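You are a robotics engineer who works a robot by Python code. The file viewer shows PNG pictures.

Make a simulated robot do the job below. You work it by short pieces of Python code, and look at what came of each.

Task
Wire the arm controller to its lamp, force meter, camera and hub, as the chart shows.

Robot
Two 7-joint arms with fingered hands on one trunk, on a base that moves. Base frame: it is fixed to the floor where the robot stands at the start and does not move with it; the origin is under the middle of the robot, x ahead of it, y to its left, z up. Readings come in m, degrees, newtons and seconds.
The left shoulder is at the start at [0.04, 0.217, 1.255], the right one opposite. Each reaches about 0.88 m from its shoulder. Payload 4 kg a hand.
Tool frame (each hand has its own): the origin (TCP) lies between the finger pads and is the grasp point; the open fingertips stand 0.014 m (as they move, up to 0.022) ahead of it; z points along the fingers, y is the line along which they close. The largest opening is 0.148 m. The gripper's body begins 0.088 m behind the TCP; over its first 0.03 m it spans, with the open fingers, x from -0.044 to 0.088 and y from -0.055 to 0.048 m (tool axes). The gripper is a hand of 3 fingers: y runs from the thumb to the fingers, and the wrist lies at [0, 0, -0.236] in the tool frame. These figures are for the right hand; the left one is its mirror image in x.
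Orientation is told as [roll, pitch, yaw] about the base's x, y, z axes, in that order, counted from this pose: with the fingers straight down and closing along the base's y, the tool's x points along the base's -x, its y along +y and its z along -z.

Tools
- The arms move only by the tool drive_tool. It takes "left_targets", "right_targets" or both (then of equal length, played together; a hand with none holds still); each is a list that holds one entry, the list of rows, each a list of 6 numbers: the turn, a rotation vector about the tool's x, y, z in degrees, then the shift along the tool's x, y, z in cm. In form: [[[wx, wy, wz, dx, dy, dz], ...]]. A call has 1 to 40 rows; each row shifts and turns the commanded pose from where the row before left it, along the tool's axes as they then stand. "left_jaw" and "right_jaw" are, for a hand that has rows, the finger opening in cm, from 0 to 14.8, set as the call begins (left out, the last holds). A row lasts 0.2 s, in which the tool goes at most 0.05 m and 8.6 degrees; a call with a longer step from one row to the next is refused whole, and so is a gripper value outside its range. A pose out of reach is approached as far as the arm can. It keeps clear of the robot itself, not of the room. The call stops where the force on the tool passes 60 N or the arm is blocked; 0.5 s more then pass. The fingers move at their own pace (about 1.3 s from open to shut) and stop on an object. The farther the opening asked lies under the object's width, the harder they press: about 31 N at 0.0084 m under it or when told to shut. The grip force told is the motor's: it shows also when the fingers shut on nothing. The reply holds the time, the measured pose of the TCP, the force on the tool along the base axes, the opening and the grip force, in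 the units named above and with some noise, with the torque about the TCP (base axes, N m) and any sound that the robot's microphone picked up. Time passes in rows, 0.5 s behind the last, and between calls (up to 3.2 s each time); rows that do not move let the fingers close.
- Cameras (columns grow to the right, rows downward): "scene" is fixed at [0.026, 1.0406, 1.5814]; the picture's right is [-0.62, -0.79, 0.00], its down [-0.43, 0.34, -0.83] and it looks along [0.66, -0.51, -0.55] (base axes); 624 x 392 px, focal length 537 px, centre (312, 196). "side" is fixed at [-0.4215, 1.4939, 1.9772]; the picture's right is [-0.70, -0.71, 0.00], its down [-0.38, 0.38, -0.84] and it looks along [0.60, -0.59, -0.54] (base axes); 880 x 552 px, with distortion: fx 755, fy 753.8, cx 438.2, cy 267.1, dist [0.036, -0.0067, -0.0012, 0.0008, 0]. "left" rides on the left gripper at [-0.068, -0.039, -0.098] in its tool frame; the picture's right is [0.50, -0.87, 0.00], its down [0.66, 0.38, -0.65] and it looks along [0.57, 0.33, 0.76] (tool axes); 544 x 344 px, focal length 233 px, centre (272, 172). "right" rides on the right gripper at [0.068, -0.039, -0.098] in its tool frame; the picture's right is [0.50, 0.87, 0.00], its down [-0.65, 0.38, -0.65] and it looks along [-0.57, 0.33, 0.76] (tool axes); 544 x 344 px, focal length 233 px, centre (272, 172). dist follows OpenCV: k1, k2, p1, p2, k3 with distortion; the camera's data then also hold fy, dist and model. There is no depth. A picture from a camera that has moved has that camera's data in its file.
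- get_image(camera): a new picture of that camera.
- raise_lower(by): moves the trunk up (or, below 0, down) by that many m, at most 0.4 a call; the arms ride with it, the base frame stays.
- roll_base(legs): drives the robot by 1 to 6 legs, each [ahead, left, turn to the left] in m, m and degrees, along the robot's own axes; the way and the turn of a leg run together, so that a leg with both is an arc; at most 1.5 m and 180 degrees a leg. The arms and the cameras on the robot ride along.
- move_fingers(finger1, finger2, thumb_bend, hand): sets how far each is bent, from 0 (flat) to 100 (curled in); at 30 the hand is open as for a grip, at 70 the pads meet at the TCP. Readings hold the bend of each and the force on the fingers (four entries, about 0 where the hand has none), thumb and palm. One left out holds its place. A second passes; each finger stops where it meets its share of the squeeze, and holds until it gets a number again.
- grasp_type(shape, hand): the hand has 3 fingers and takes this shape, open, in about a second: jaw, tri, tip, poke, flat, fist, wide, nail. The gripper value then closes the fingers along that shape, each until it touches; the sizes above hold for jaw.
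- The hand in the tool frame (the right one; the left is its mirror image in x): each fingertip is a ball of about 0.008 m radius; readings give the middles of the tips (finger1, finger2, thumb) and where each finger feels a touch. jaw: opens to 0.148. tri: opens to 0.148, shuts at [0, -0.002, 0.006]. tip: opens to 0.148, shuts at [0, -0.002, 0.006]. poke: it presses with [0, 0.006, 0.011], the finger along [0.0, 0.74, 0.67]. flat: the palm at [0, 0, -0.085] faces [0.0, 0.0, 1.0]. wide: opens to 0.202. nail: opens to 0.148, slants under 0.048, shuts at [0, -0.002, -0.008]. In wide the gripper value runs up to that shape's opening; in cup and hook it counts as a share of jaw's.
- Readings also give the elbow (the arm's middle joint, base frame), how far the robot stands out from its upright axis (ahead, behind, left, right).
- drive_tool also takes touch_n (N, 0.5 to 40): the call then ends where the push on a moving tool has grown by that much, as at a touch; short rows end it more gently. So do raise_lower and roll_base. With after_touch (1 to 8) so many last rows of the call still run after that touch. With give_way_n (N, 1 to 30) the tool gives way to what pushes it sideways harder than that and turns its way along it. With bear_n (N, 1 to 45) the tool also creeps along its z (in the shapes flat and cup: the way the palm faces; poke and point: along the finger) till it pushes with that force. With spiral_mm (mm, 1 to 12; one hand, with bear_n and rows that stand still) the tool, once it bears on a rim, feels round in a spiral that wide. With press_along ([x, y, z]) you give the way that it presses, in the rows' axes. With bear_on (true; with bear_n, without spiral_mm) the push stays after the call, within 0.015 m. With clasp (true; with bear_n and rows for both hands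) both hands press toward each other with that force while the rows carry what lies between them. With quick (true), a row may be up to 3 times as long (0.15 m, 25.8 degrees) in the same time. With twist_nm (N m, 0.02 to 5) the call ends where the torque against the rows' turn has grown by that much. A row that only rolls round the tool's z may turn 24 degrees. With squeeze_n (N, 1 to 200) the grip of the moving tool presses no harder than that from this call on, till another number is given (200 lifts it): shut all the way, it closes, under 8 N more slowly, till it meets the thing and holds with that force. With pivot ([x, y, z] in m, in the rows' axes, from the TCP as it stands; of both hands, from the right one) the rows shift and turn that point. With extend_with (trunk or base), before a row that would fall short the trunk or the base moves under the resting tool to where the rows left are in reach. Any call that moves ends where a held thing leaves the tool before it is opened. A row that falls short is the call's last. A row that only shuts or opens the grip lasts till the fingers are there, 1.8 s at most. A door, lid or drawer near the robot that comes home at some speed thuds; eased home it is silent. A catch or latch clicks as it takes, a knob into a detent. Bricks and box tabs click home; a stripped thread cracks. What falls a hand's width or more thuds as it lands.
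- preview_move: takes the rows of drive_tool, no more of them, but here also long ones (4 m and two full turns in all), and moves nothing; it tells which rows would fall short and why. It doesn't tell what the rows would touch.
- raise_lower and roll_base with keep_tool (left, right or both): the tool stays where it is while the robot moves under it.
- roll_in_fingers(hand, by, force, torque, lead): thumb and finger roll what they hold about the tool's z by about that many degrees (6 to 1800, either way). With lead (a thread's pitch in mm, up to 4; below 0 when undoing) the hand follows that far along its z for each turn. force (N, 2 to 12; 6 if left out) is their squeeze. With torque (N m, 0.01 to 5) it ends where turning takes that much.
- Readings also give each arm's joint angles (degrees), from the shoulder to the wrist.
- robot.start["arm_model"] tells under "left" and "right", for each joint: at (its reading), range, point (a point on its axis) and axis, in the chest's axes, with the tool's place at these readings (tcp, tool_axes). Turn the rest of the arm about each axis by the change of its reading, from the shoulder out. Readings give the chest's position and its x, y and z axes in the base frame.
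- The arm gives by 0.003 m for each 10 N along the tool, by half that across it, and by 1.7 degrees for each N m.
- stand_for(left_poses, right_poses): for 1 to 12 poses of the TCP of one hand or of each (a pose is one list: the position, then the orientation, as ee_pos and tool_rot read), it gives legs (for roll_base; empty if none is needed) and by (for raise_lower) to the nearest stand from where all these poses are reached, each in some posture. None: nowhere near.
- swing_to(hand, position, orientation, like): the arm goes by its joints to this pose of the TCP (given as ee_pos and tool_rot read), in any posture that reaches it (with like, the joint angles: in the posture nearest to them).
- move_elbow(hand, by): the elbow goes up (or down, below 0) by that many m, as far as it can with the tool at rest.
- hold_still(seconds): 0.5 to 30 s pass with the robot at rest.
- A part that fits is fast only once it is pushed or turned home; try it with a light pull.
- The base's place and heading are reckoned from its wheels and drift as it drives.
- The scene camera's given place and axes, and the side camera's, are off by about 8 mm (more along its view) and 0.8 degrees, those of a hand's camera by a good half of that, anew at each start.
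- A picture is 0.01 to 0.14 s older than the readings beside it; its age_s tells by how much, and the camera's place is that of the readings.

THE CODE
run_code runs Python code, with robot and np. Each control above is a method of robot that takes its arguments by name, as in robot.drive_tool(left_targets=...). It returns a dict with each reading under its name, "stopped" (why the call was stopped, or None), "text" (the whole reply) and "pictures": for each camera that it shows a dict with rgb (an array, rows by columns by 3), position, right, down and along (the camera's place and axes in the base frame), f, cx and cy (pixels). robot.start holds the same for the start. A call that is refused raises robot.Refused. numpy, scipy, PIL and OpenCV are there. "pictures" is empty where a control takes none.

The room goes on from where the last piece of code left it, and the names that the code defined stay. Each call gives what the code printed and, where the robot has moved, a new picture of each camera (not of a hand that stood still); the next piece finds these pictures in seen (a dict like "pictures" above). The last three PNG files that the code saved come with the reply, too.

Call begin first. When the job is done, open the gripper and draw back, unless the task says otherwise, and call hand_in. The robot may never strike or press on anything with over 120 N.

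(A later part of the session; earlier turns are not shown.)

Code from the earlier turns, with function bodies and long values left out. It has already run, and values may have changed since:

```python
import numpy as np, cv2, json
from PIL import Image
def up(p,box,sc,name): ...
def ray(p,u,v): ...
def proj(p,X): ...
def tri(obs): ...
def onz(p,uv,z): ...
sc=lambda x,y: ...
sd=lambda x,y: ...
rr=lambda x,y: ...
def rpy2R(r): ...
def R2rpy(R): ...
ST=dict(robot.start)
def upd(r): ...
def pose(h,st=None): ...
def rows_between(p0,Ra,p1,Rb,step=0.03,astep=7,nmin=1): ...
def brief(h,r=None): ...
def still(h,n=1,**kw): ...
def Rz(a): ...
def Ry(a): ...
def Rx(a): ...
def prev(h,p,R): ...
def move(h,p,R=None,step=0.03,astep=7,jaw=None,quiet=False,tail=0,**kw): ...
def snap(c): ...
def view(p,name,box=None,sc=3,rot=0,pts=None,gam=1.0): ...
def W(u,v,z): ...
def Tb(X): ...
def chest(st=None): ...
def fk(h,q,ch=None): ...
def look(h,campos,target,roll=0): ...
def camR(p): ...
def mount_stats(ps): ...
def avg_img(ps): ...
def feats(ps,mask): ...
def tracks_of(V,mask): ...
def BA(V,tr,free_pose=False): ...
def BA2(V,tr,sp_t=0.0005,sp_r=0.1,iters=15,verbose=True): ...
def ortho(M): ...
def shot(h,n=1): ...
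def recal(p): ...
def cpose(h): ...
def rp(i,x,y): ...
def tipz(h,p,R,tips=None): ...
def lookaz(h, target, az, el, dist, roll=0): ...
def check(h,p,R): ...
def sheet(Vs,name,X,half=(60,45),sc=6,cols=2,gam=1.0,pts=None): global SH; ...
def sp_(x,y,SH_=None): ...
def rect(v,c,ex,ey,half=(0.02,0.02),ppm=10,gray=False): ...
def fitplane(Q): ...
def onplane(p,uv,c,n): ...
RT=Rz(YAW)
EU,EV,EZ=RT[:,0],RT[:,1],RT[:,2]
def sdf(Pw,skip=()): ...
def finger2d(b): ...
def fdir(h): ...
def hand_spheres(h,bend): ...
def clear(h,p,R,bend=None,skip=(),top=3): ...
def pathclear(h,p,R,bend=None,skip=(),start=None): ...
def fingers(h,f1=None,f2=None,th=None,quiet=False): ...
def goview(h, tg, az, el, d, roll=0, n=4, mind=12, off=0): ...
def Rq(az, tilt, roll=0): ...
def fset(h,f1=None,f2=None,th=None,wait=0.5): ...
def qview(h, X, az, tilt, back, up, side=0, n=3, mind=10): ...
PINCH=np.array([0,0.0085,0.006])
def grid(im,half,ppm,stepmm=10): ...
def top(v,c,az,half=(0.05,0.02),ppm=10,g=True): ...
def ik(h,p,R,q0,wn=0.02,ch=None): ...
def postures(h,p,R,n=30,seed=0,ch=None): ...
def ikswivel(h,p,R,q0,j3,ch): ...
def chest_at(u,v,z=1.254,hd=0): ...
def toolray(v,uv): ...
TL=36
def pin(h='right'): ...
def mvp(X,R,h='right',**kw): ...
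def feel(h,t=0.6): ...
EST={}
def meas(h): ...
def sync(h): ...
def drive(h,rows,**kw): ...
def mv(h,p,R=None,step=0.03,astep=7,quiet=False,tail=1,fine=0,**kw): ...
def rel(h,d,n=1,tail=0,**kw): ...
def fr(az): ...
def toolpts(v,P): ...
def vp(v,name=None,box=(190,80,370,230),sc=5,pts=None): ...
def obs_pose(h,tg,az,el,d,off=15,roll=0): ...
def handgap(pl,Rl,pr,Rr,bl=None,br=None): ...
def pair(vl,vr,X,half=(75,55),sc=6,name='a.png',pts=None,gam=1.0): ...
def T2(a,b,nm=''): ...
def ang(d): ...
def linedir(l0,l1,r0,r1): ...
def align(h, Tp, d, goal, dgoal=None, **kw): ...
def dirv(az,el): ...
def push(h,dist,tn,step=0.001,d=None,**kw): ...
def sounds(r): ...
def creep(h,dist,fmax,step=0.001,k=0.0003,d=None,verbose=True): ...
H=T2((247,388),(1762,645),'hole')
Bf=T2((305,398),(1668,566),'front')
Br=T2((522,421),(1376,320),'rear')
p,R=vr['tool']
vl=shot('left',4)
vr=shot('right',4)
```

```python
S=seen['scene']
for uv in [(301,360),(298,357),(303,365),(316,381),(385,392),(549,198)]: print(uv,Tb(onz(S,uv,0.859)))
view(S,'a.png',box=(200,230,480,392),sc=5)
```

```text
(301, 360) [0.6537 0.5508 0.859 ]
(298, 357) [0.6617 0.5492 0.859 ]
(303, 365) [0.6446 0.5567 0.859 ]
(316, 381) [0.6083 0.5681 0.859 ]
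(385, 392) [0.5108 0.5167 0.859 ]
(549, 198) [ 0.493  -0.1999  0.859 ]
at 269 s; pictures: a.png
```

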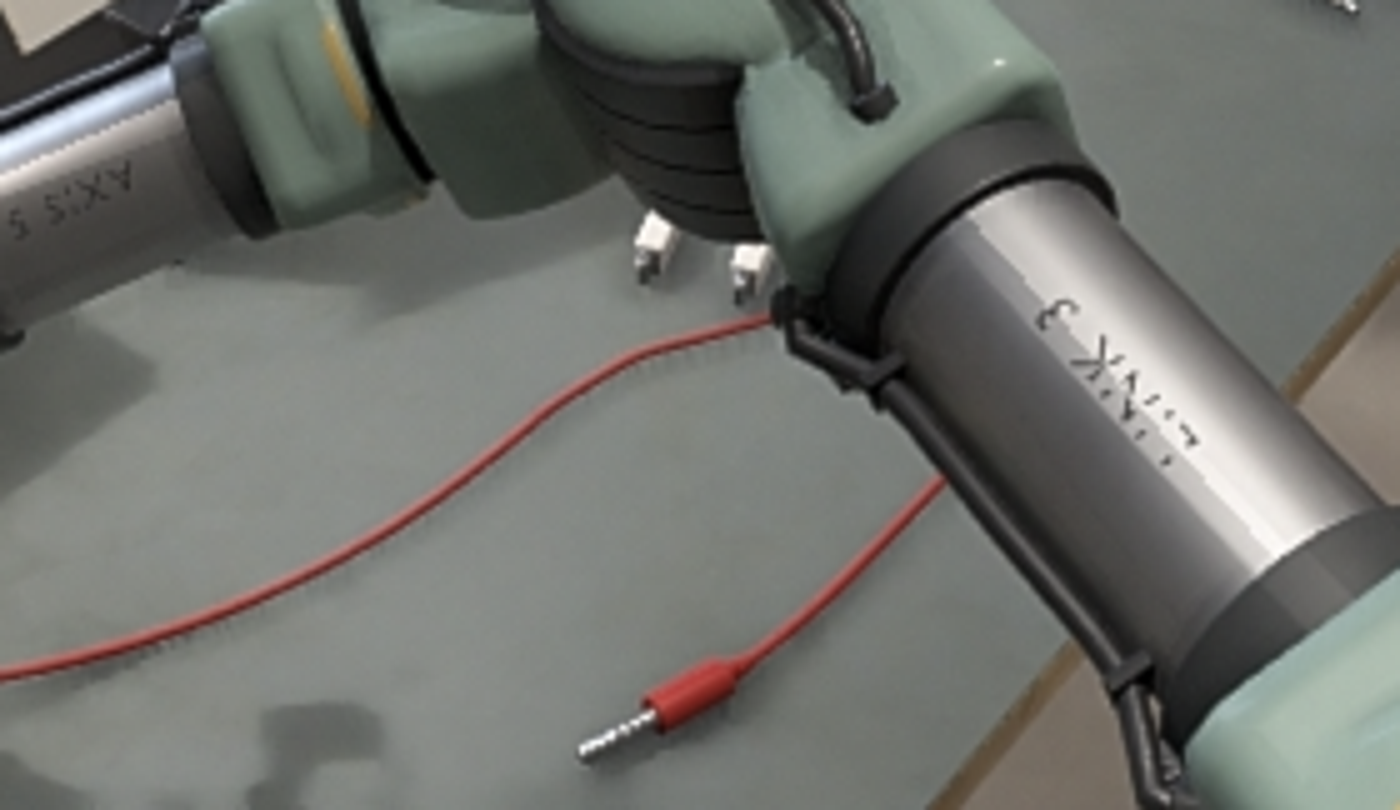

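```python
def redblob(box=(280,340,400,392)):
    S=robot.get_image(camera='scene')['pictures']['scene'];a=S['rgb'].astype(int)
    m=((a[...,0]-a[...,1]>60)&(a[...,0]-a[...,2]>60)).astype(np.uint8)
    m=cv2.morphologyEx(m,cv2.MORPH_OPEN,np.ones((5,5),np.uint8));mm=np.zeros_like(m);mm[box[1]:box[3],box[0]:box[2]]=1
    ys,xs=np.nonzero(m*mm)
    return Tb(onz(S,(xs.mean()+.5,ys.mean()+.5),0.859)) if len(xs) else None
print(redblob())
fingers('right',75,75);print(redblob())
r=rel('right',W(0.024,0,0.002),16,touch_n=20);print(r['stopped'],Tb(r['right_ft_force']),r['right_finger forces'],r['right_fingertips'],sounds(r),r['time']);print(redblob())
vl=shot('left',2);vr=shot('right',2);pair(vl,vr,H-EU*0.02,(60,50),8)
```

```text
[0.5945 0.5233 0.859 ]
right bend [71.0, 70.0, 100.0] ff [3.7, 3.7, 0.0, 0.1, 0.1, 0.0] tips [[8.0, 3.4, 4.2], [-8.3, 3.1, 4.1], [-0.9, 27.0, -40.4]] F [-3.5, 0.0, 0.0] None
[0.5942 0.524  0.859 ]
None [-11.3302   0.3548   0.3   ] [7.7, 8.6, 0.0, 0.0, 0.0, 0.0] [[0.0085, 0.0048, 0.004], [-0.0077, 0.0061, 0.0045], [-0.0009, 0.027, -0.0404]] ['heard: snap'] 274.4
[0.5874 0.5257 0.859 ]
at 275 s; pictures: scene, right, side, a.png
```

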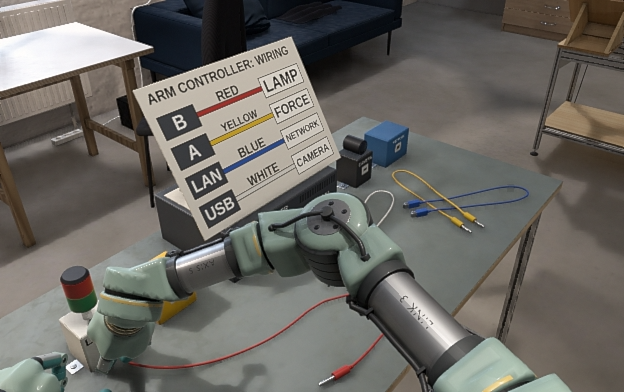

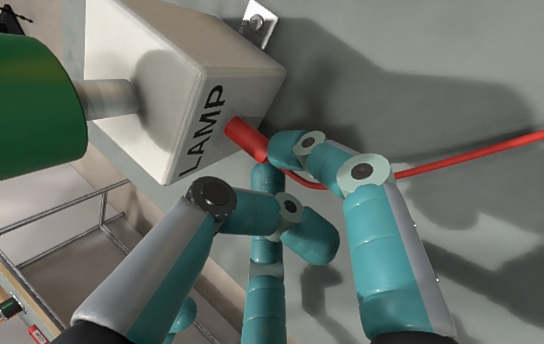

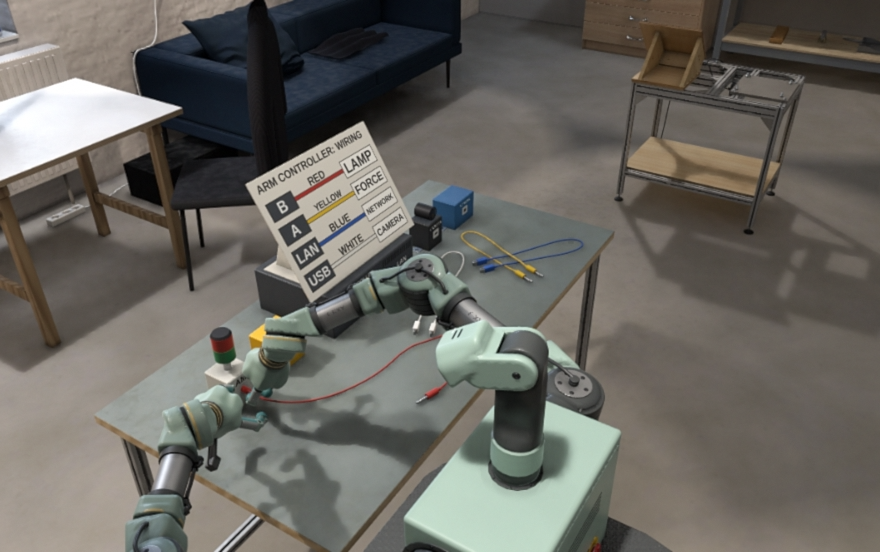

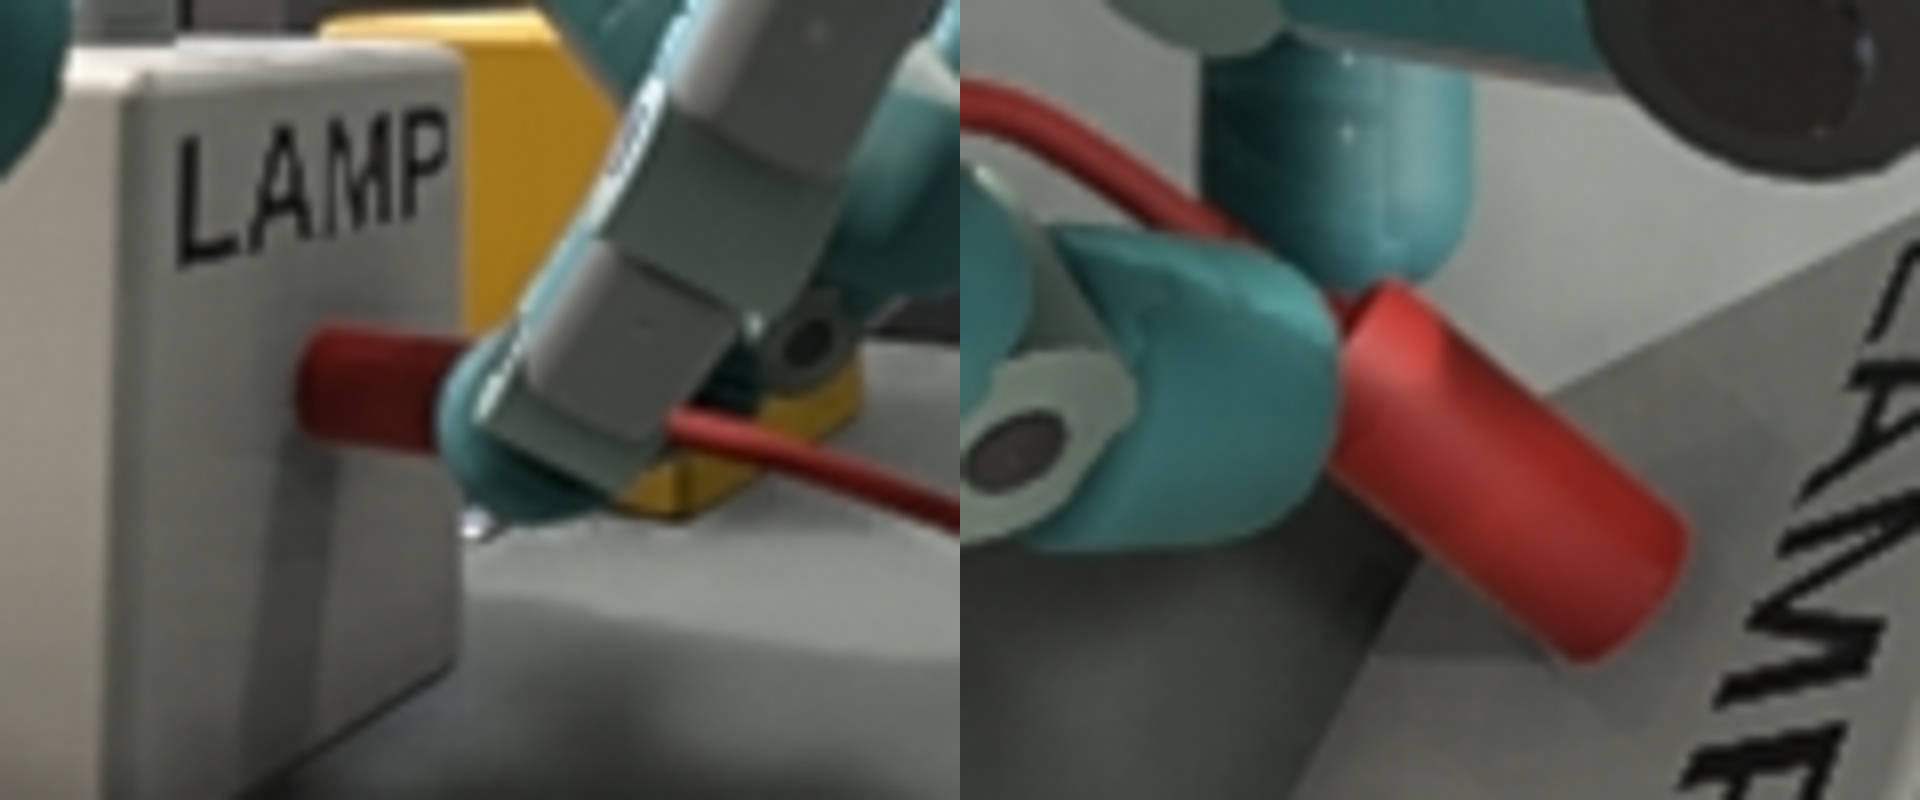

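```python
rel('right',-EU*0.004,1)
fingers('right',61,61,quiet=True);print(redblob())
rel('right',W(-0.02,0,0.05),3)
vlamp=shot('left',2)
c=redblob();print(c)
G=W(*c);R=Rq(75,TL);X_=G+fr(75)@[-0.02,0.01,0.04]
print(pathclear('right',X_-R@PINCH,R),check('right',X_-R@PINCH,R))
mvp(X_,R,step=0.04,astep=8)
v=shot('right',3);print(redblob())
Image.fromarray(np.vstack([top(v,G,75,(0.07,0.03),10),np.array(view(vlamp,None,box=(170,30,450,130),sc=5,rot=180))])).save('a.png')
```

```text
[0.5862 0.5266 0.859 ]
[0.5861 0.5266 0.859 ]
('table/f1', 36.3) every row is in reach
right t 281.0 uvz [0.5752 0.513  0.9092] F [-0.2  0.5 -0.7] err mm [ 3.1 -0.1  0.4] deg [ 0.5 -0.3 -0.1] stop None
[0.5875 0.5304 0.859 ]
at 281 s; pictures: scene, right, side, a.png
```

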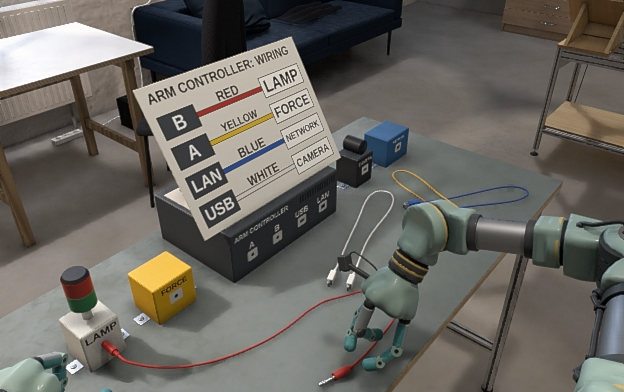

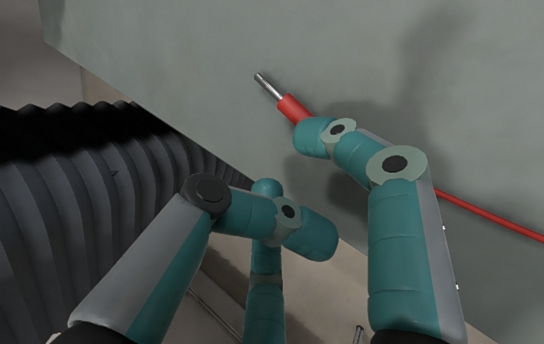

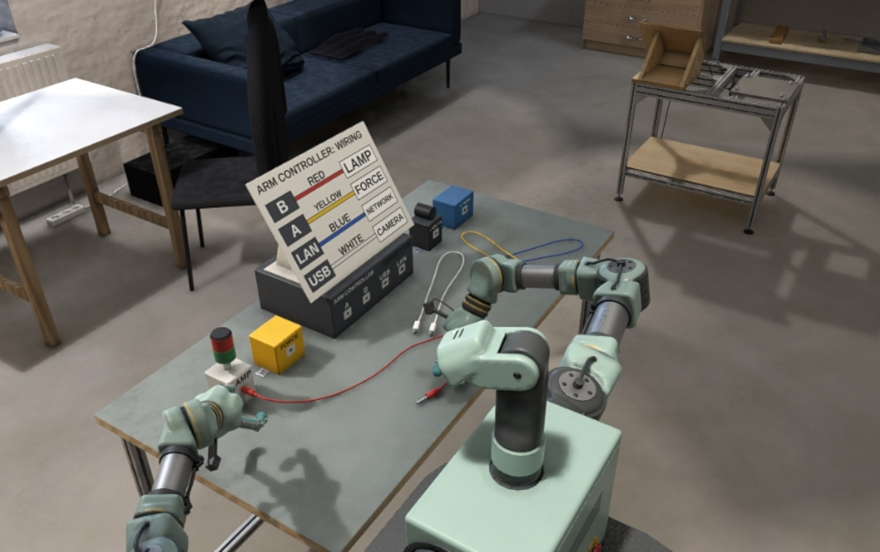

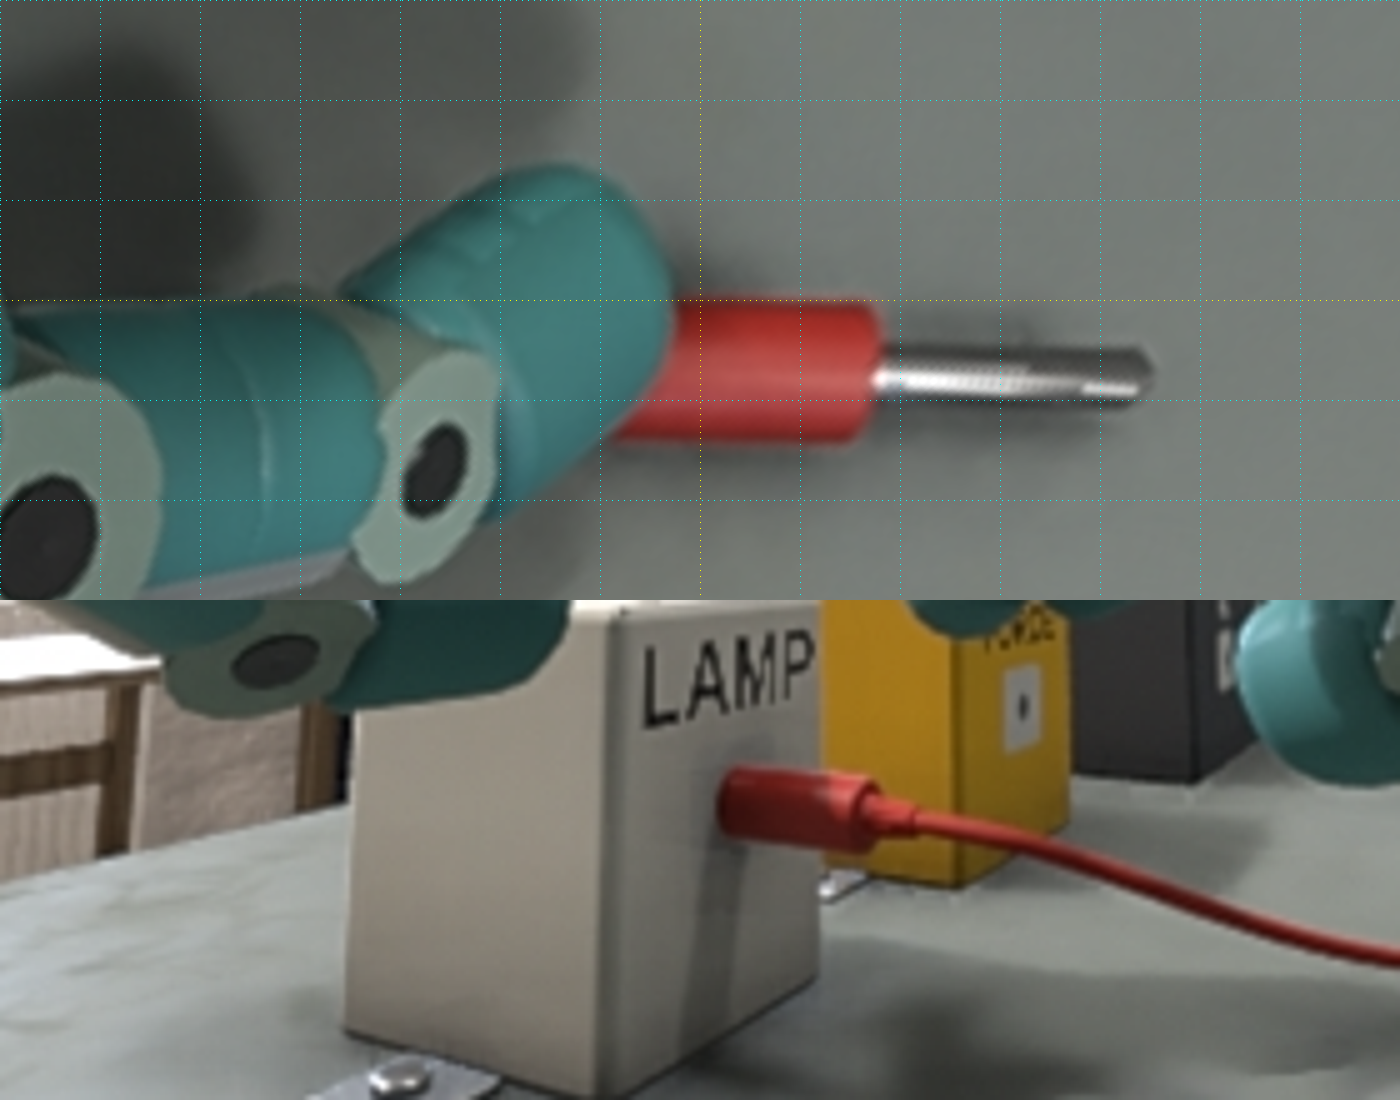

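```python
def pick(G,az,tilt=None,b_open=62.5,b_mid=64.5,b_close=(68,73),lift=0.03,h='right'):
    tilt=TL if tilt is None else tilt
    R=Rq(az,tilt)
    fingers(h,b_open,b_open,quiet=True)
    mvp(G+[0,0,0.02],R,quiet=True);mvp(G+[0,0,0.008],R,step=0.005,quiet=True)
    r=rel(h,[0,0,-0.012],12,touch_n=1.5);print('touch',Tb(pin()[0]),ST[h+'_finger forces'][:2],bool(r['stopped']))
    fingers(h,b_mid,b_mid,quiet=True)
    r=rel(h,[0,0,-0.004],8,touch_n=1.5);print('touch',Tb(pin()[0]),ST[h+'_finger forces'][:2],bool(r['stopped']))
    va=shot(h,2)
    for b in b_close: fingers(h,b,b,quiet=True)
    if lift: r=rel(h,[0,0,lift],5,tail=1)
    print('held',ST[h+'_finger forces'][:2],(np.array(ST[h+'_fingertips'][:2])*1000).round(1).tolist(),ST.get(h+'_touch'))
    vb=shot(h,2);Image.fromarray(np.hstack([vp(va),vp(vb)])).save('pick.png')
    return min(ST[h+'_finger forces'][:2])>2
p,R=EST['left'];mv('left',W(0.62,1.22,1.12),R)
AZ=74.5;FRONT=G+fr(75)@[0.016,-0.0072,0]
ok=pick(FRONT-fr(AZ)[:,0]*0.02,AZ,b_close=(68,72))
R=Rq(85,TL);X_=W(0.72,0.93,0.89);print(ok,check('right',X_-R@PINCH,R))
```

```text
left t 284.8 uvz [0.6203 1.2187 1.122 ] F [0.1 0.3 0.3] err mm [ 0.3 -1.3  2. ] deg [-0.  0. -0.] stop None
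touch [0.5936 0.5214 0.8608] [0.2, 1.7] True
touch [0.5941 0.522  0.8597] [1.5, 1.3] True
held [0.0, 0.0] [[-1.1, -4.7, -0.7], [-5.1, 8.0, 4.9]] [[0.0048, 0.0055, 0.0082], [-0.0074, 0.0027, 0.0125], None]
False every row is in reach
at 299 s; pictures: scene, right, left, side, pick.png
```

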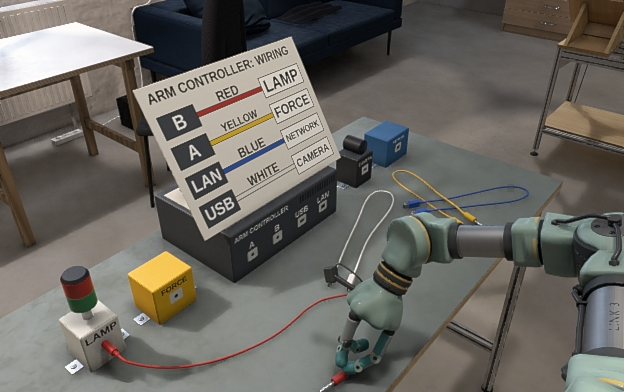

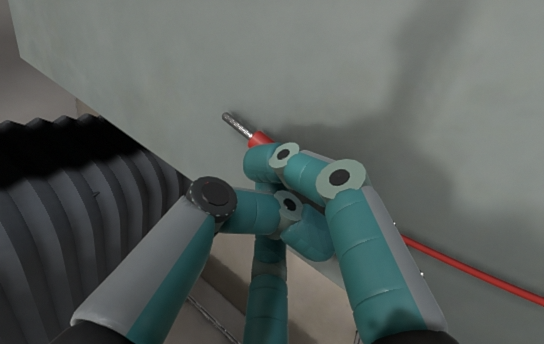

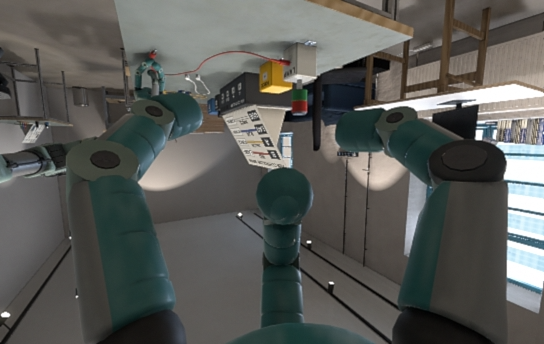

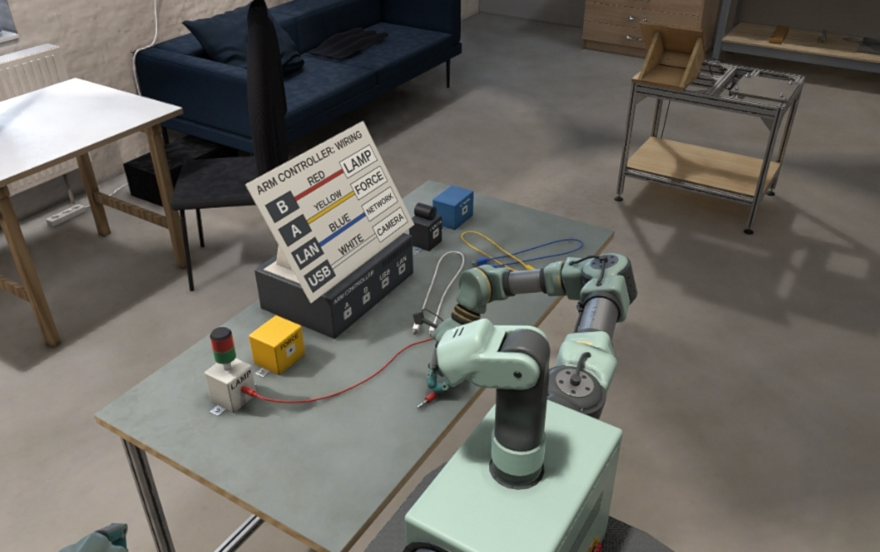

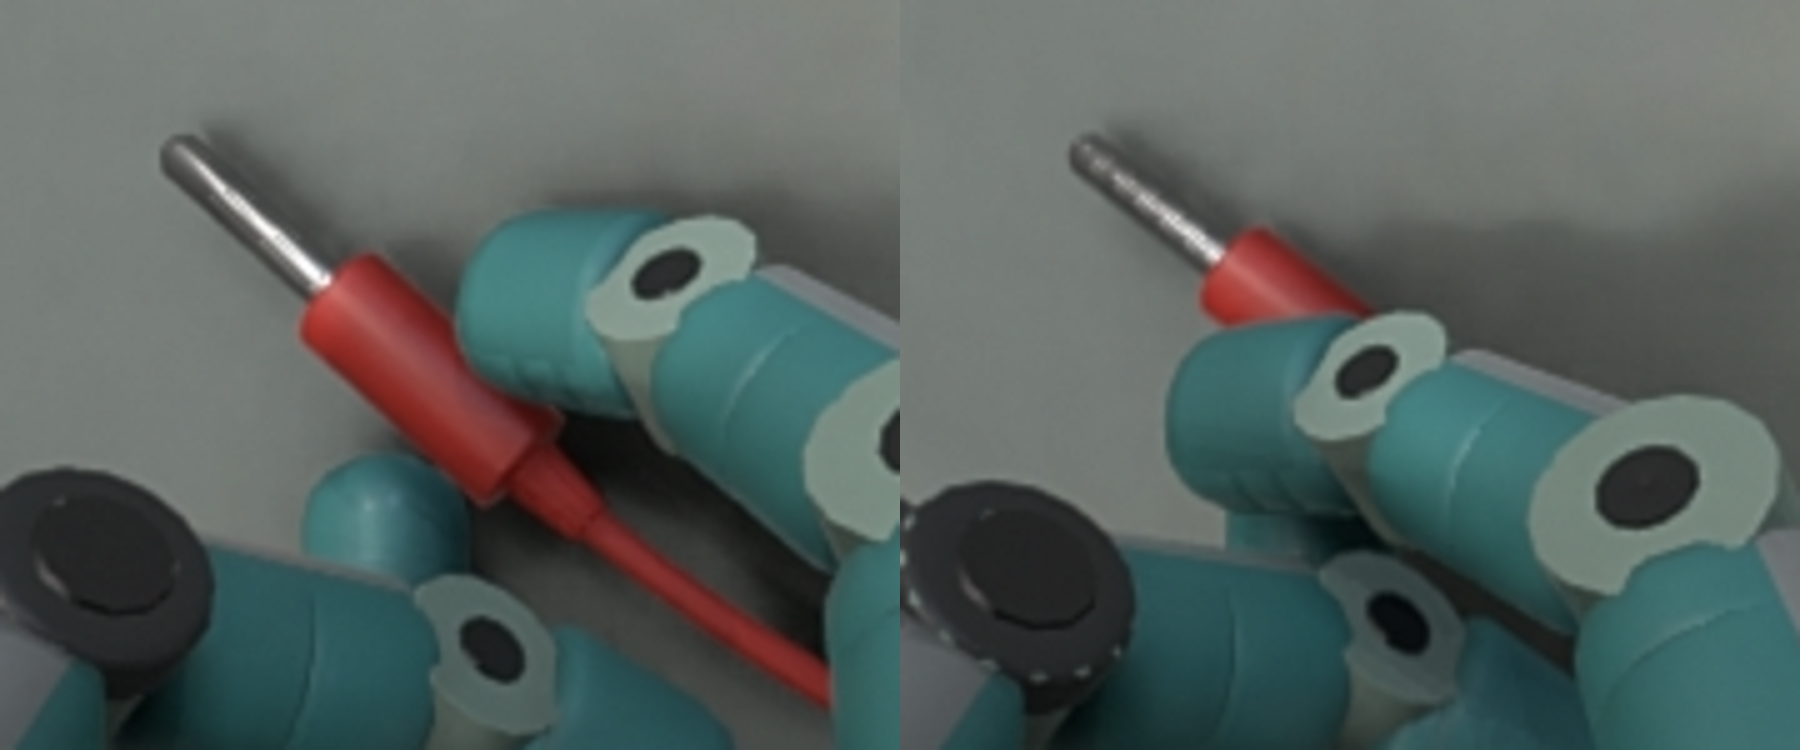

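```python
fingers('right',58,58)
rel('right',fr(AZ)@[-0.015,-0.008,0.0],2,tail=1)
v=shot('right',3);G=FRONT.copy()
Image.fromarray(top(v,G,AZ,(0.07,0.03),10)).save('a.png')
```

```text
right bend [57.0, 49.0, 99.0] ff [0.0, 0.0, 0.0, 0.0, 0.0, 0.1] tips [[26.7, 15.7, 6.8], [-38.4, 28.1, 7.3], [-0.2, 29.3, -38.8]] F [-1.5, 0.8, -0.9] None
at 305 s; pictures: scene, right, side, a.png
```

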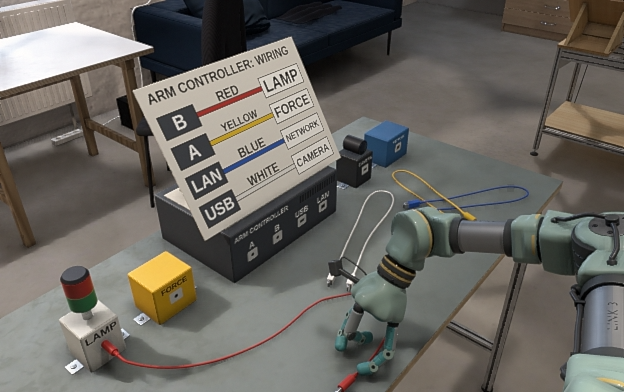

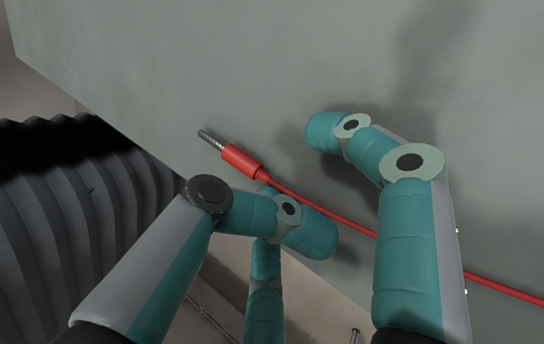

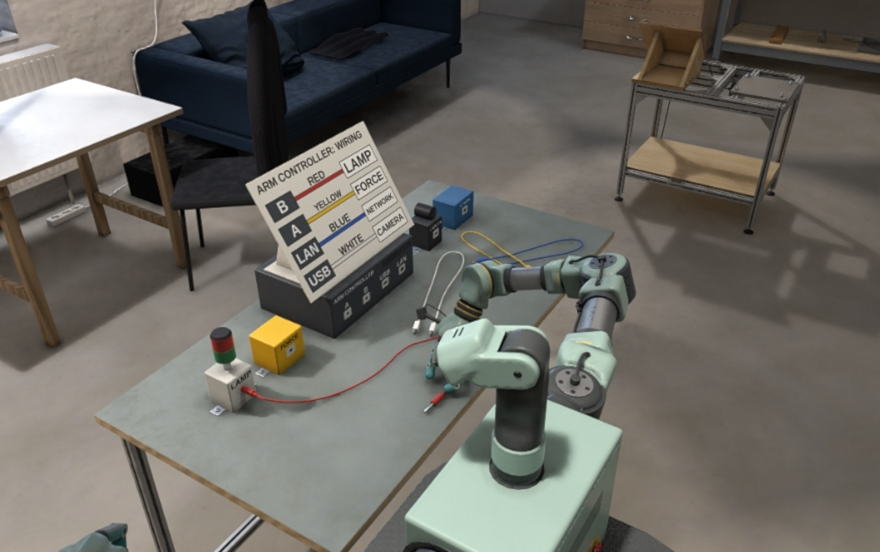

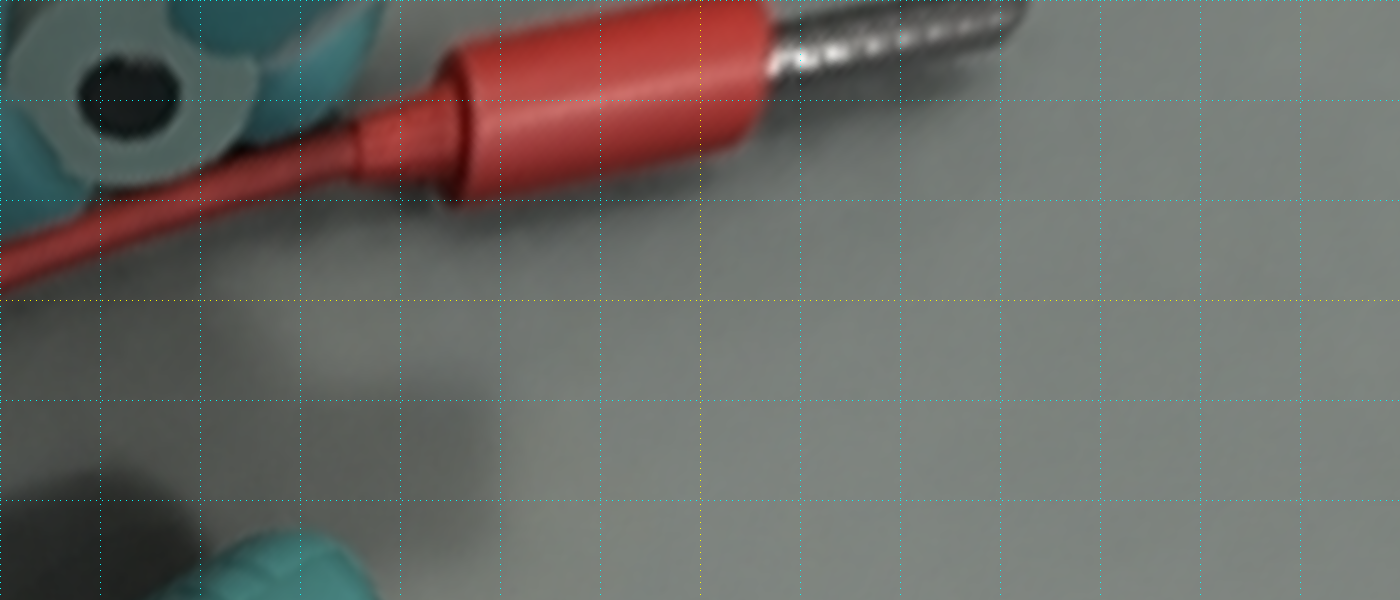

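```python
def colmask(im,col):
    a=im.astype(float);r,g,b=a[...,0],a[...,1],a[...,2]
    if col=='red': return (r>1.6*g)&(r>1.6*b)&(r>35)
    if col=='yellow': return (r>1.7*b+5)&(g>1.4*b+5)&(r>g)&(r>45)
    if col=='blue': return (b>1.35*g)&(b>1.6*r)&(b>30)
    if col=='white': return (r>g-2)&(r>135)&(b>115)
def findplug(v,c,az,col,z=0.859,half=(0.07,0.05),kd=9):
    c=np.array([c[0],c[1],z]);ppm=4;im=top(v,c,az,half,ppm,g=False);m=colmask(im,col).astype(np.uint8)
    m=cv2.morphologyEx(m,cv2.MORPH_CLOSE,np.ones((5,5),np.uint8))
    m=cv2.morphologyEx(m,cv2.MORPH_OPEN,cv2.getStructuringElement(cv2.MORPH_ELLIPSE,(int(kd*ppm)+1,)*2))
    n,lab,st,cen=cv2.connectedComponentsWithStats(m);H_,W_=m.shape
    if n<2: return None
    i=1+np.argmin(np.linalg.norm(cen[1:]-[W_/2,H_/2],axis=1));ys,xs=np.nonzero(lab==i)
    P=np.stack([xs+.5-W_/2,-(ys+.5-H_/2)],1)/ppm;mu=P.mean(0);d=np.linalg.svd(P-mu,full_matrices=False)[2][0];d*=np.sign(d[0])
    a=np.degrees(np.arctan2(d[1],d[0]));s=(P-mu)@d
    C=c+fr(az)@[mu[0]/1000,mu[1]/1000,0]
    print('plug',Tb(C),'az %.1f len %.1f area %.0f'%(az+a,s.max()-s.min(),len(P)/ppm**2))
    return C,az+a,s.max()-s.min()
def press(h,F,maxd=0.004):
    f=feel(h,0.5)[2]
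    for i in range(4):
        if f>F-0.8: break
        r=rel(h,[0,0,-min(0.0012,(F-f)*0.0004+0.0002)],1,tail=3);f=Tb(r[h+'_mean force'])[2]
    return f
def gstat(h='right'):
    t=np.array(ST[h+'_fingertips'][:2]);tc=ST.get(h+'_touch');o=''
    if tc is not None and tc[0] is not None and tc[1] is not None:
        R=EST[h][1];o='contact dz mm '+str(((np.array(tc[:2])-t)@R.T*1000)[:,2].round(1))
    print('  ff',ST[h+'_finger forces'][:2],'tips',(t*1000).round(1).tolist(),o)
v=shot('right',1);C,AZ,L=findplug(v,G+fr(74.5)@[-0.01,0.02,0],80,'red')
G=C-fr(AZ)[:,0]*0.004;R=Rq(AZ,TL)
mvp(G+[0,0,0.018],R,step=0.03,quiet=True)
v=shot('right',1);o=findplug(v,C,AZ,'red')
if o and o[2]>26: C=o[0];G=C-fr(AZ)[:,0]*0.004
mvp(G+[0,0,0.007],R,step=0.01,quiet=True,tail=0)
fingers('right',61,61)
r=rel('right',[0,0,-0.010],8,touch_n=1.5);gstat()
v=shot('right',2);view(v,'a.png',box=(190,80,370,230),sc=5);print(Tb(pin()[0]),findplug(v,C,AZ,'red'))
```

```text
plug [0.5747 0.5344 0.859 ] az 89.7 len 42.1 area 588
plug [0.5752 0.5352 0.859 ] az 87.6 len 37.2 area 511
right bend [61.0, 61.0, 100.0] ff [0.1, 0.0, 0.0, 0.0, 0.0, 0.0] tips [[20.6, 12.0, 6.0], [-21.6, 12.3, 6.5], [-0.2, 29.3, -38.8]] F [-0.4, -0.1, -0.1] None
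  ff [0.6, 0.1] tips [[20.6, 12.0, 6.0], [-20.8, 13.3, 4.8]] 
plug [0.5746 0.5352 0.859 ] az 87.6 len 38.0 area 534
[0.5746 0.5324 0.8615] (array([0.4338, 0.6545, 0.859 ]), np.float64(87.63905747894951), np.float64(37.98363079244349))
at 310 s; pictures: scene, right, side, a.png
```

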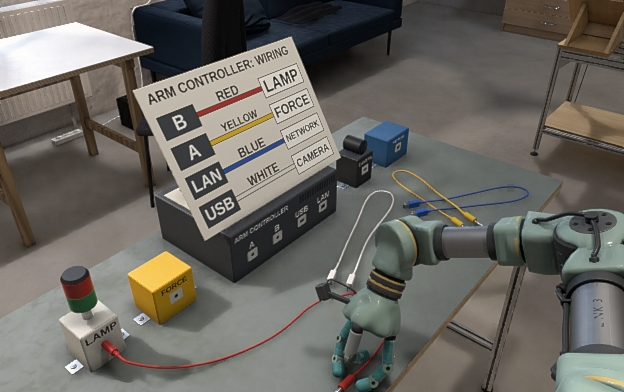

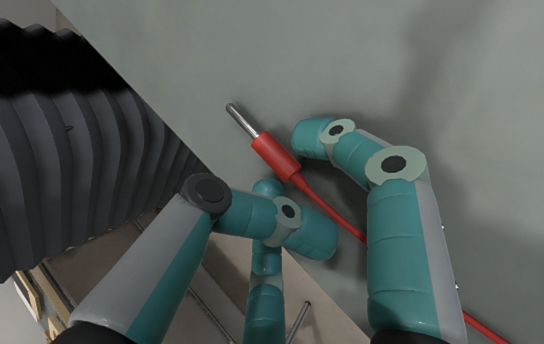

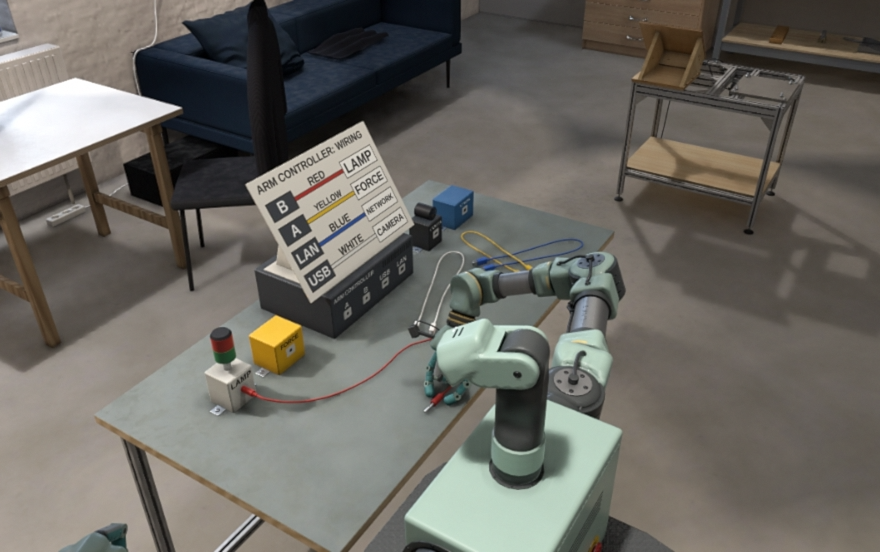

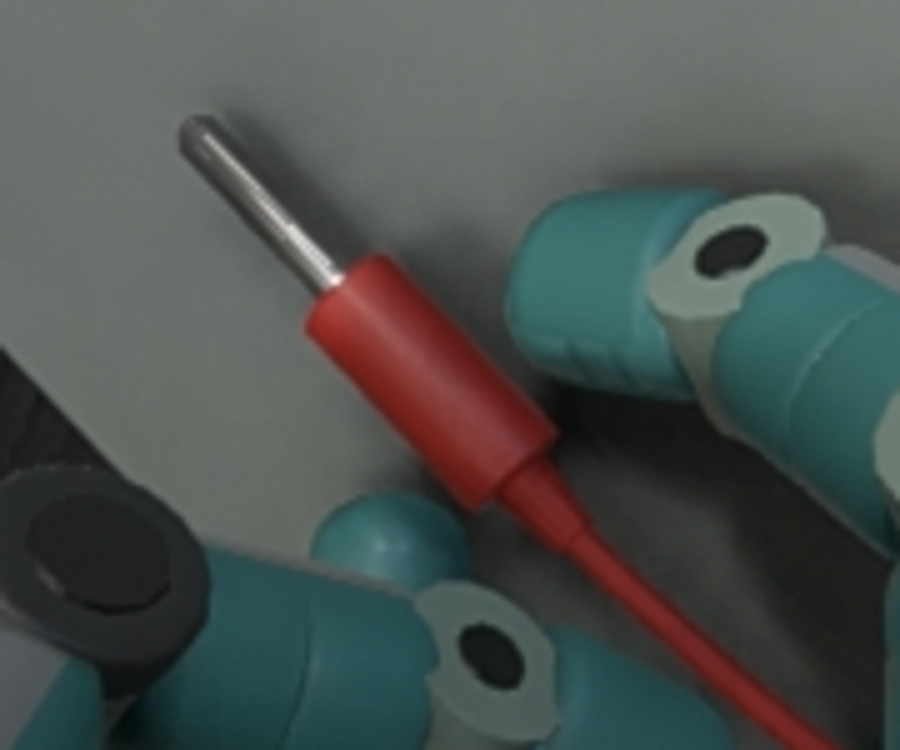

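```python
def closelow(steps=((64,2.5),(65.5,3.5),(67,4),(69,4),(72,3)),h='right'):
    for b,F in steps:
        fingers(h,b,b,quiet=True);f=press(h,F);print(b,'Fz %.1f'%f,'z %.4f'%Tb(pin()[0])[2],end='');gstat(h)
closelow()
v0=shot('right',2)
rel('right',[0,0,0.004],4,tail=2);gstat()
v1=shot('right',2)
Image.fromarray(np.hstack([vp(v0),vp(v1)])).save('a.png')
```

```text
64 Fz 3.2 z 0.8589  ff [2.7, 0.2] tips [[16.0, 10.2, 5.0], [-16.9, 8.8, 6.3]] 
65.5 Fz 3.4 z 0.8583  ff [1.7, 1.6] tips [[14.7, 9.0, 6.2], [-14.8, 8.3, 5.9]] contact dz mm [ -8.9 -10. ]
67 Fz 6.7 z 0.8599  ff [11.3, 9.6] tips [[13.7, 10.4, 5.4], [-12.7, 8.2, 5.8]] contact dz mm [-6.7 -6.2]
69 Fz 8.1 z 0.8591  ff [13.9, 14.2] tips [[14.3, 3.4, 8.3], [-9.4, 5.5, 6.7]] contact dz mm [-2.8 -2.5]
72 Fz 2.6 z 0.8549  ff [8.8, 7.6] tips [[13.2, 0.8, 5.5], [-11.8, 2.4, 6.4]] contact dz mm [-1.8 -0.5]
  ff [7.3, 7.3] tips [[11.4, 2.8, 6.2], [-11.8, 2.4, 6.4]] contact dz mm [-1.5 -0.1]
at 331 s; pictures: scene, right, side, a.png
```

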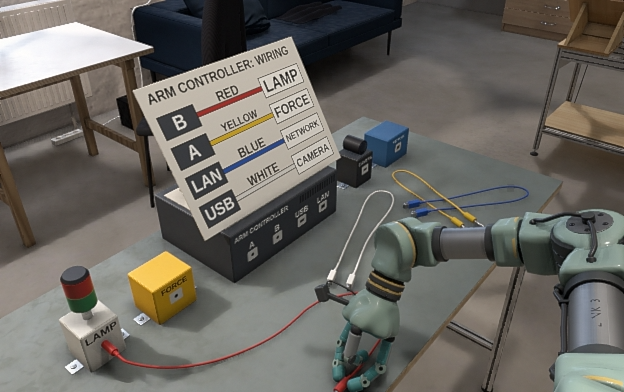

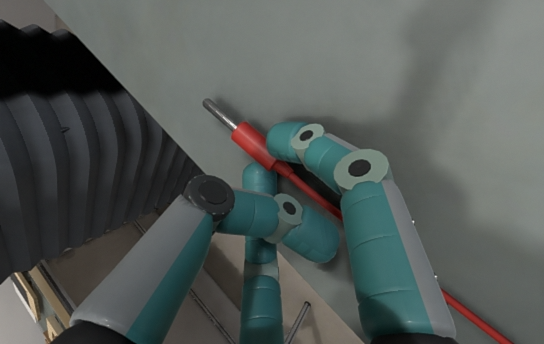

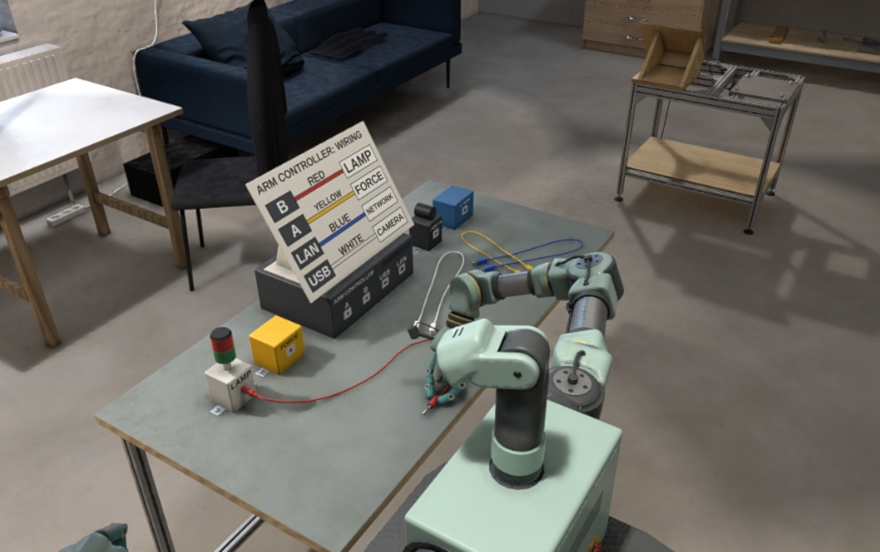

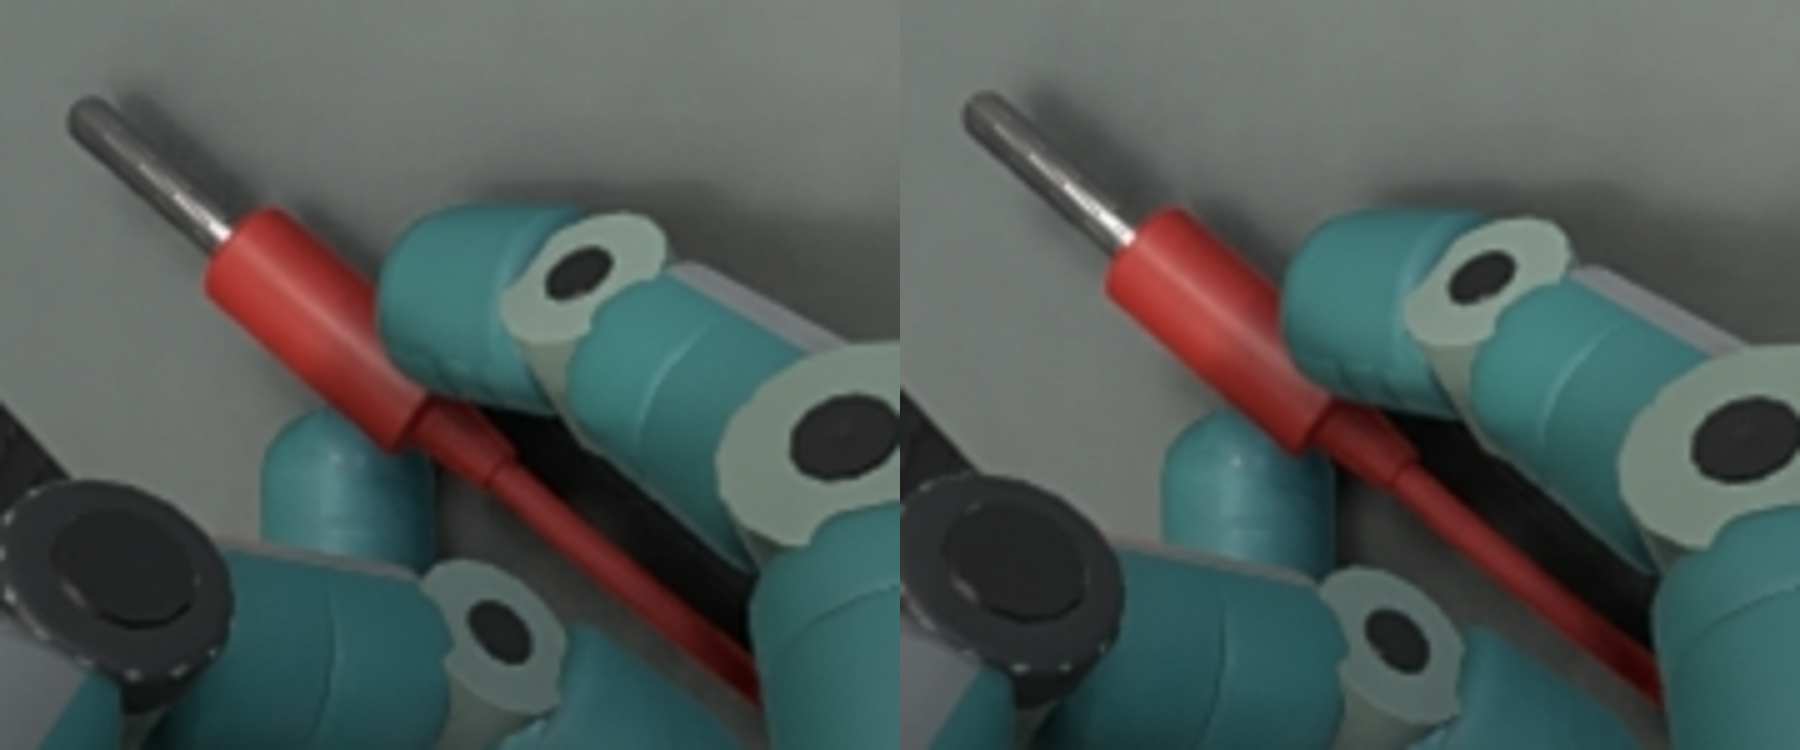

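```python
rel('right',[0,0,0.03],3)
R=Rq(80,TL);X_=W(0.735,0.92,0.885)
mvp(W(0.62,0.72,0.89),Rq(85,TL),step=0.025,tail=0,quiet=True);mvp(X_,R,step=0.025);gstat()
def putdown(h='right',b=61,up=0.04):
    r=rel(h,[0,0,-0.04],20,touch_n=1.5);print('down',Tb(pin()[0]),bool(r['stopped']))
    rel(h,[0,0,0.002],1)
    fingers(h,67,67,quiet=True);fingers(h,64,64,quiet=True);rel(h,[0,0,0.003],1);fingers(h,b,b,quiet=True)
    if up: rel(h,[0,0,up],3,tail=1)
putdown(up=0.012)
for i in range(4):
    upd(robot.hold_still(seconds=2));o=findplug(shot('right'),X_,80,'red')
```

```text
right t 338.0 uvz [0.7354 0.9256 0.8954] F [-0.1 -0.1 -0.4] err mm [-0.1  2.3  0.6] deg [ 0.1  0.  -0.2] stop None
  ff [7.2, 7.2] tips [[11.4, 2.8, 6.2], [-11.8, 2.4, 6.4]] contact dz mm [-1.6  0.4]
down [0.7372 0.9202 0.8556] True
plug [0.7362 0.928  0.859 ] az 80.4 len 39.5 area 534
plug [0.7352 0.9289 0.859 ] az 80.4 len 40.5 area 553
plug [0.7352 0.9289 0.859 ] az 80.2 len 40.5 area 554
plug [0.7353 0.9292 0.859 ] az 80.5 len 39.5 area 546
at 357 s; pictures: scene, right, side
```

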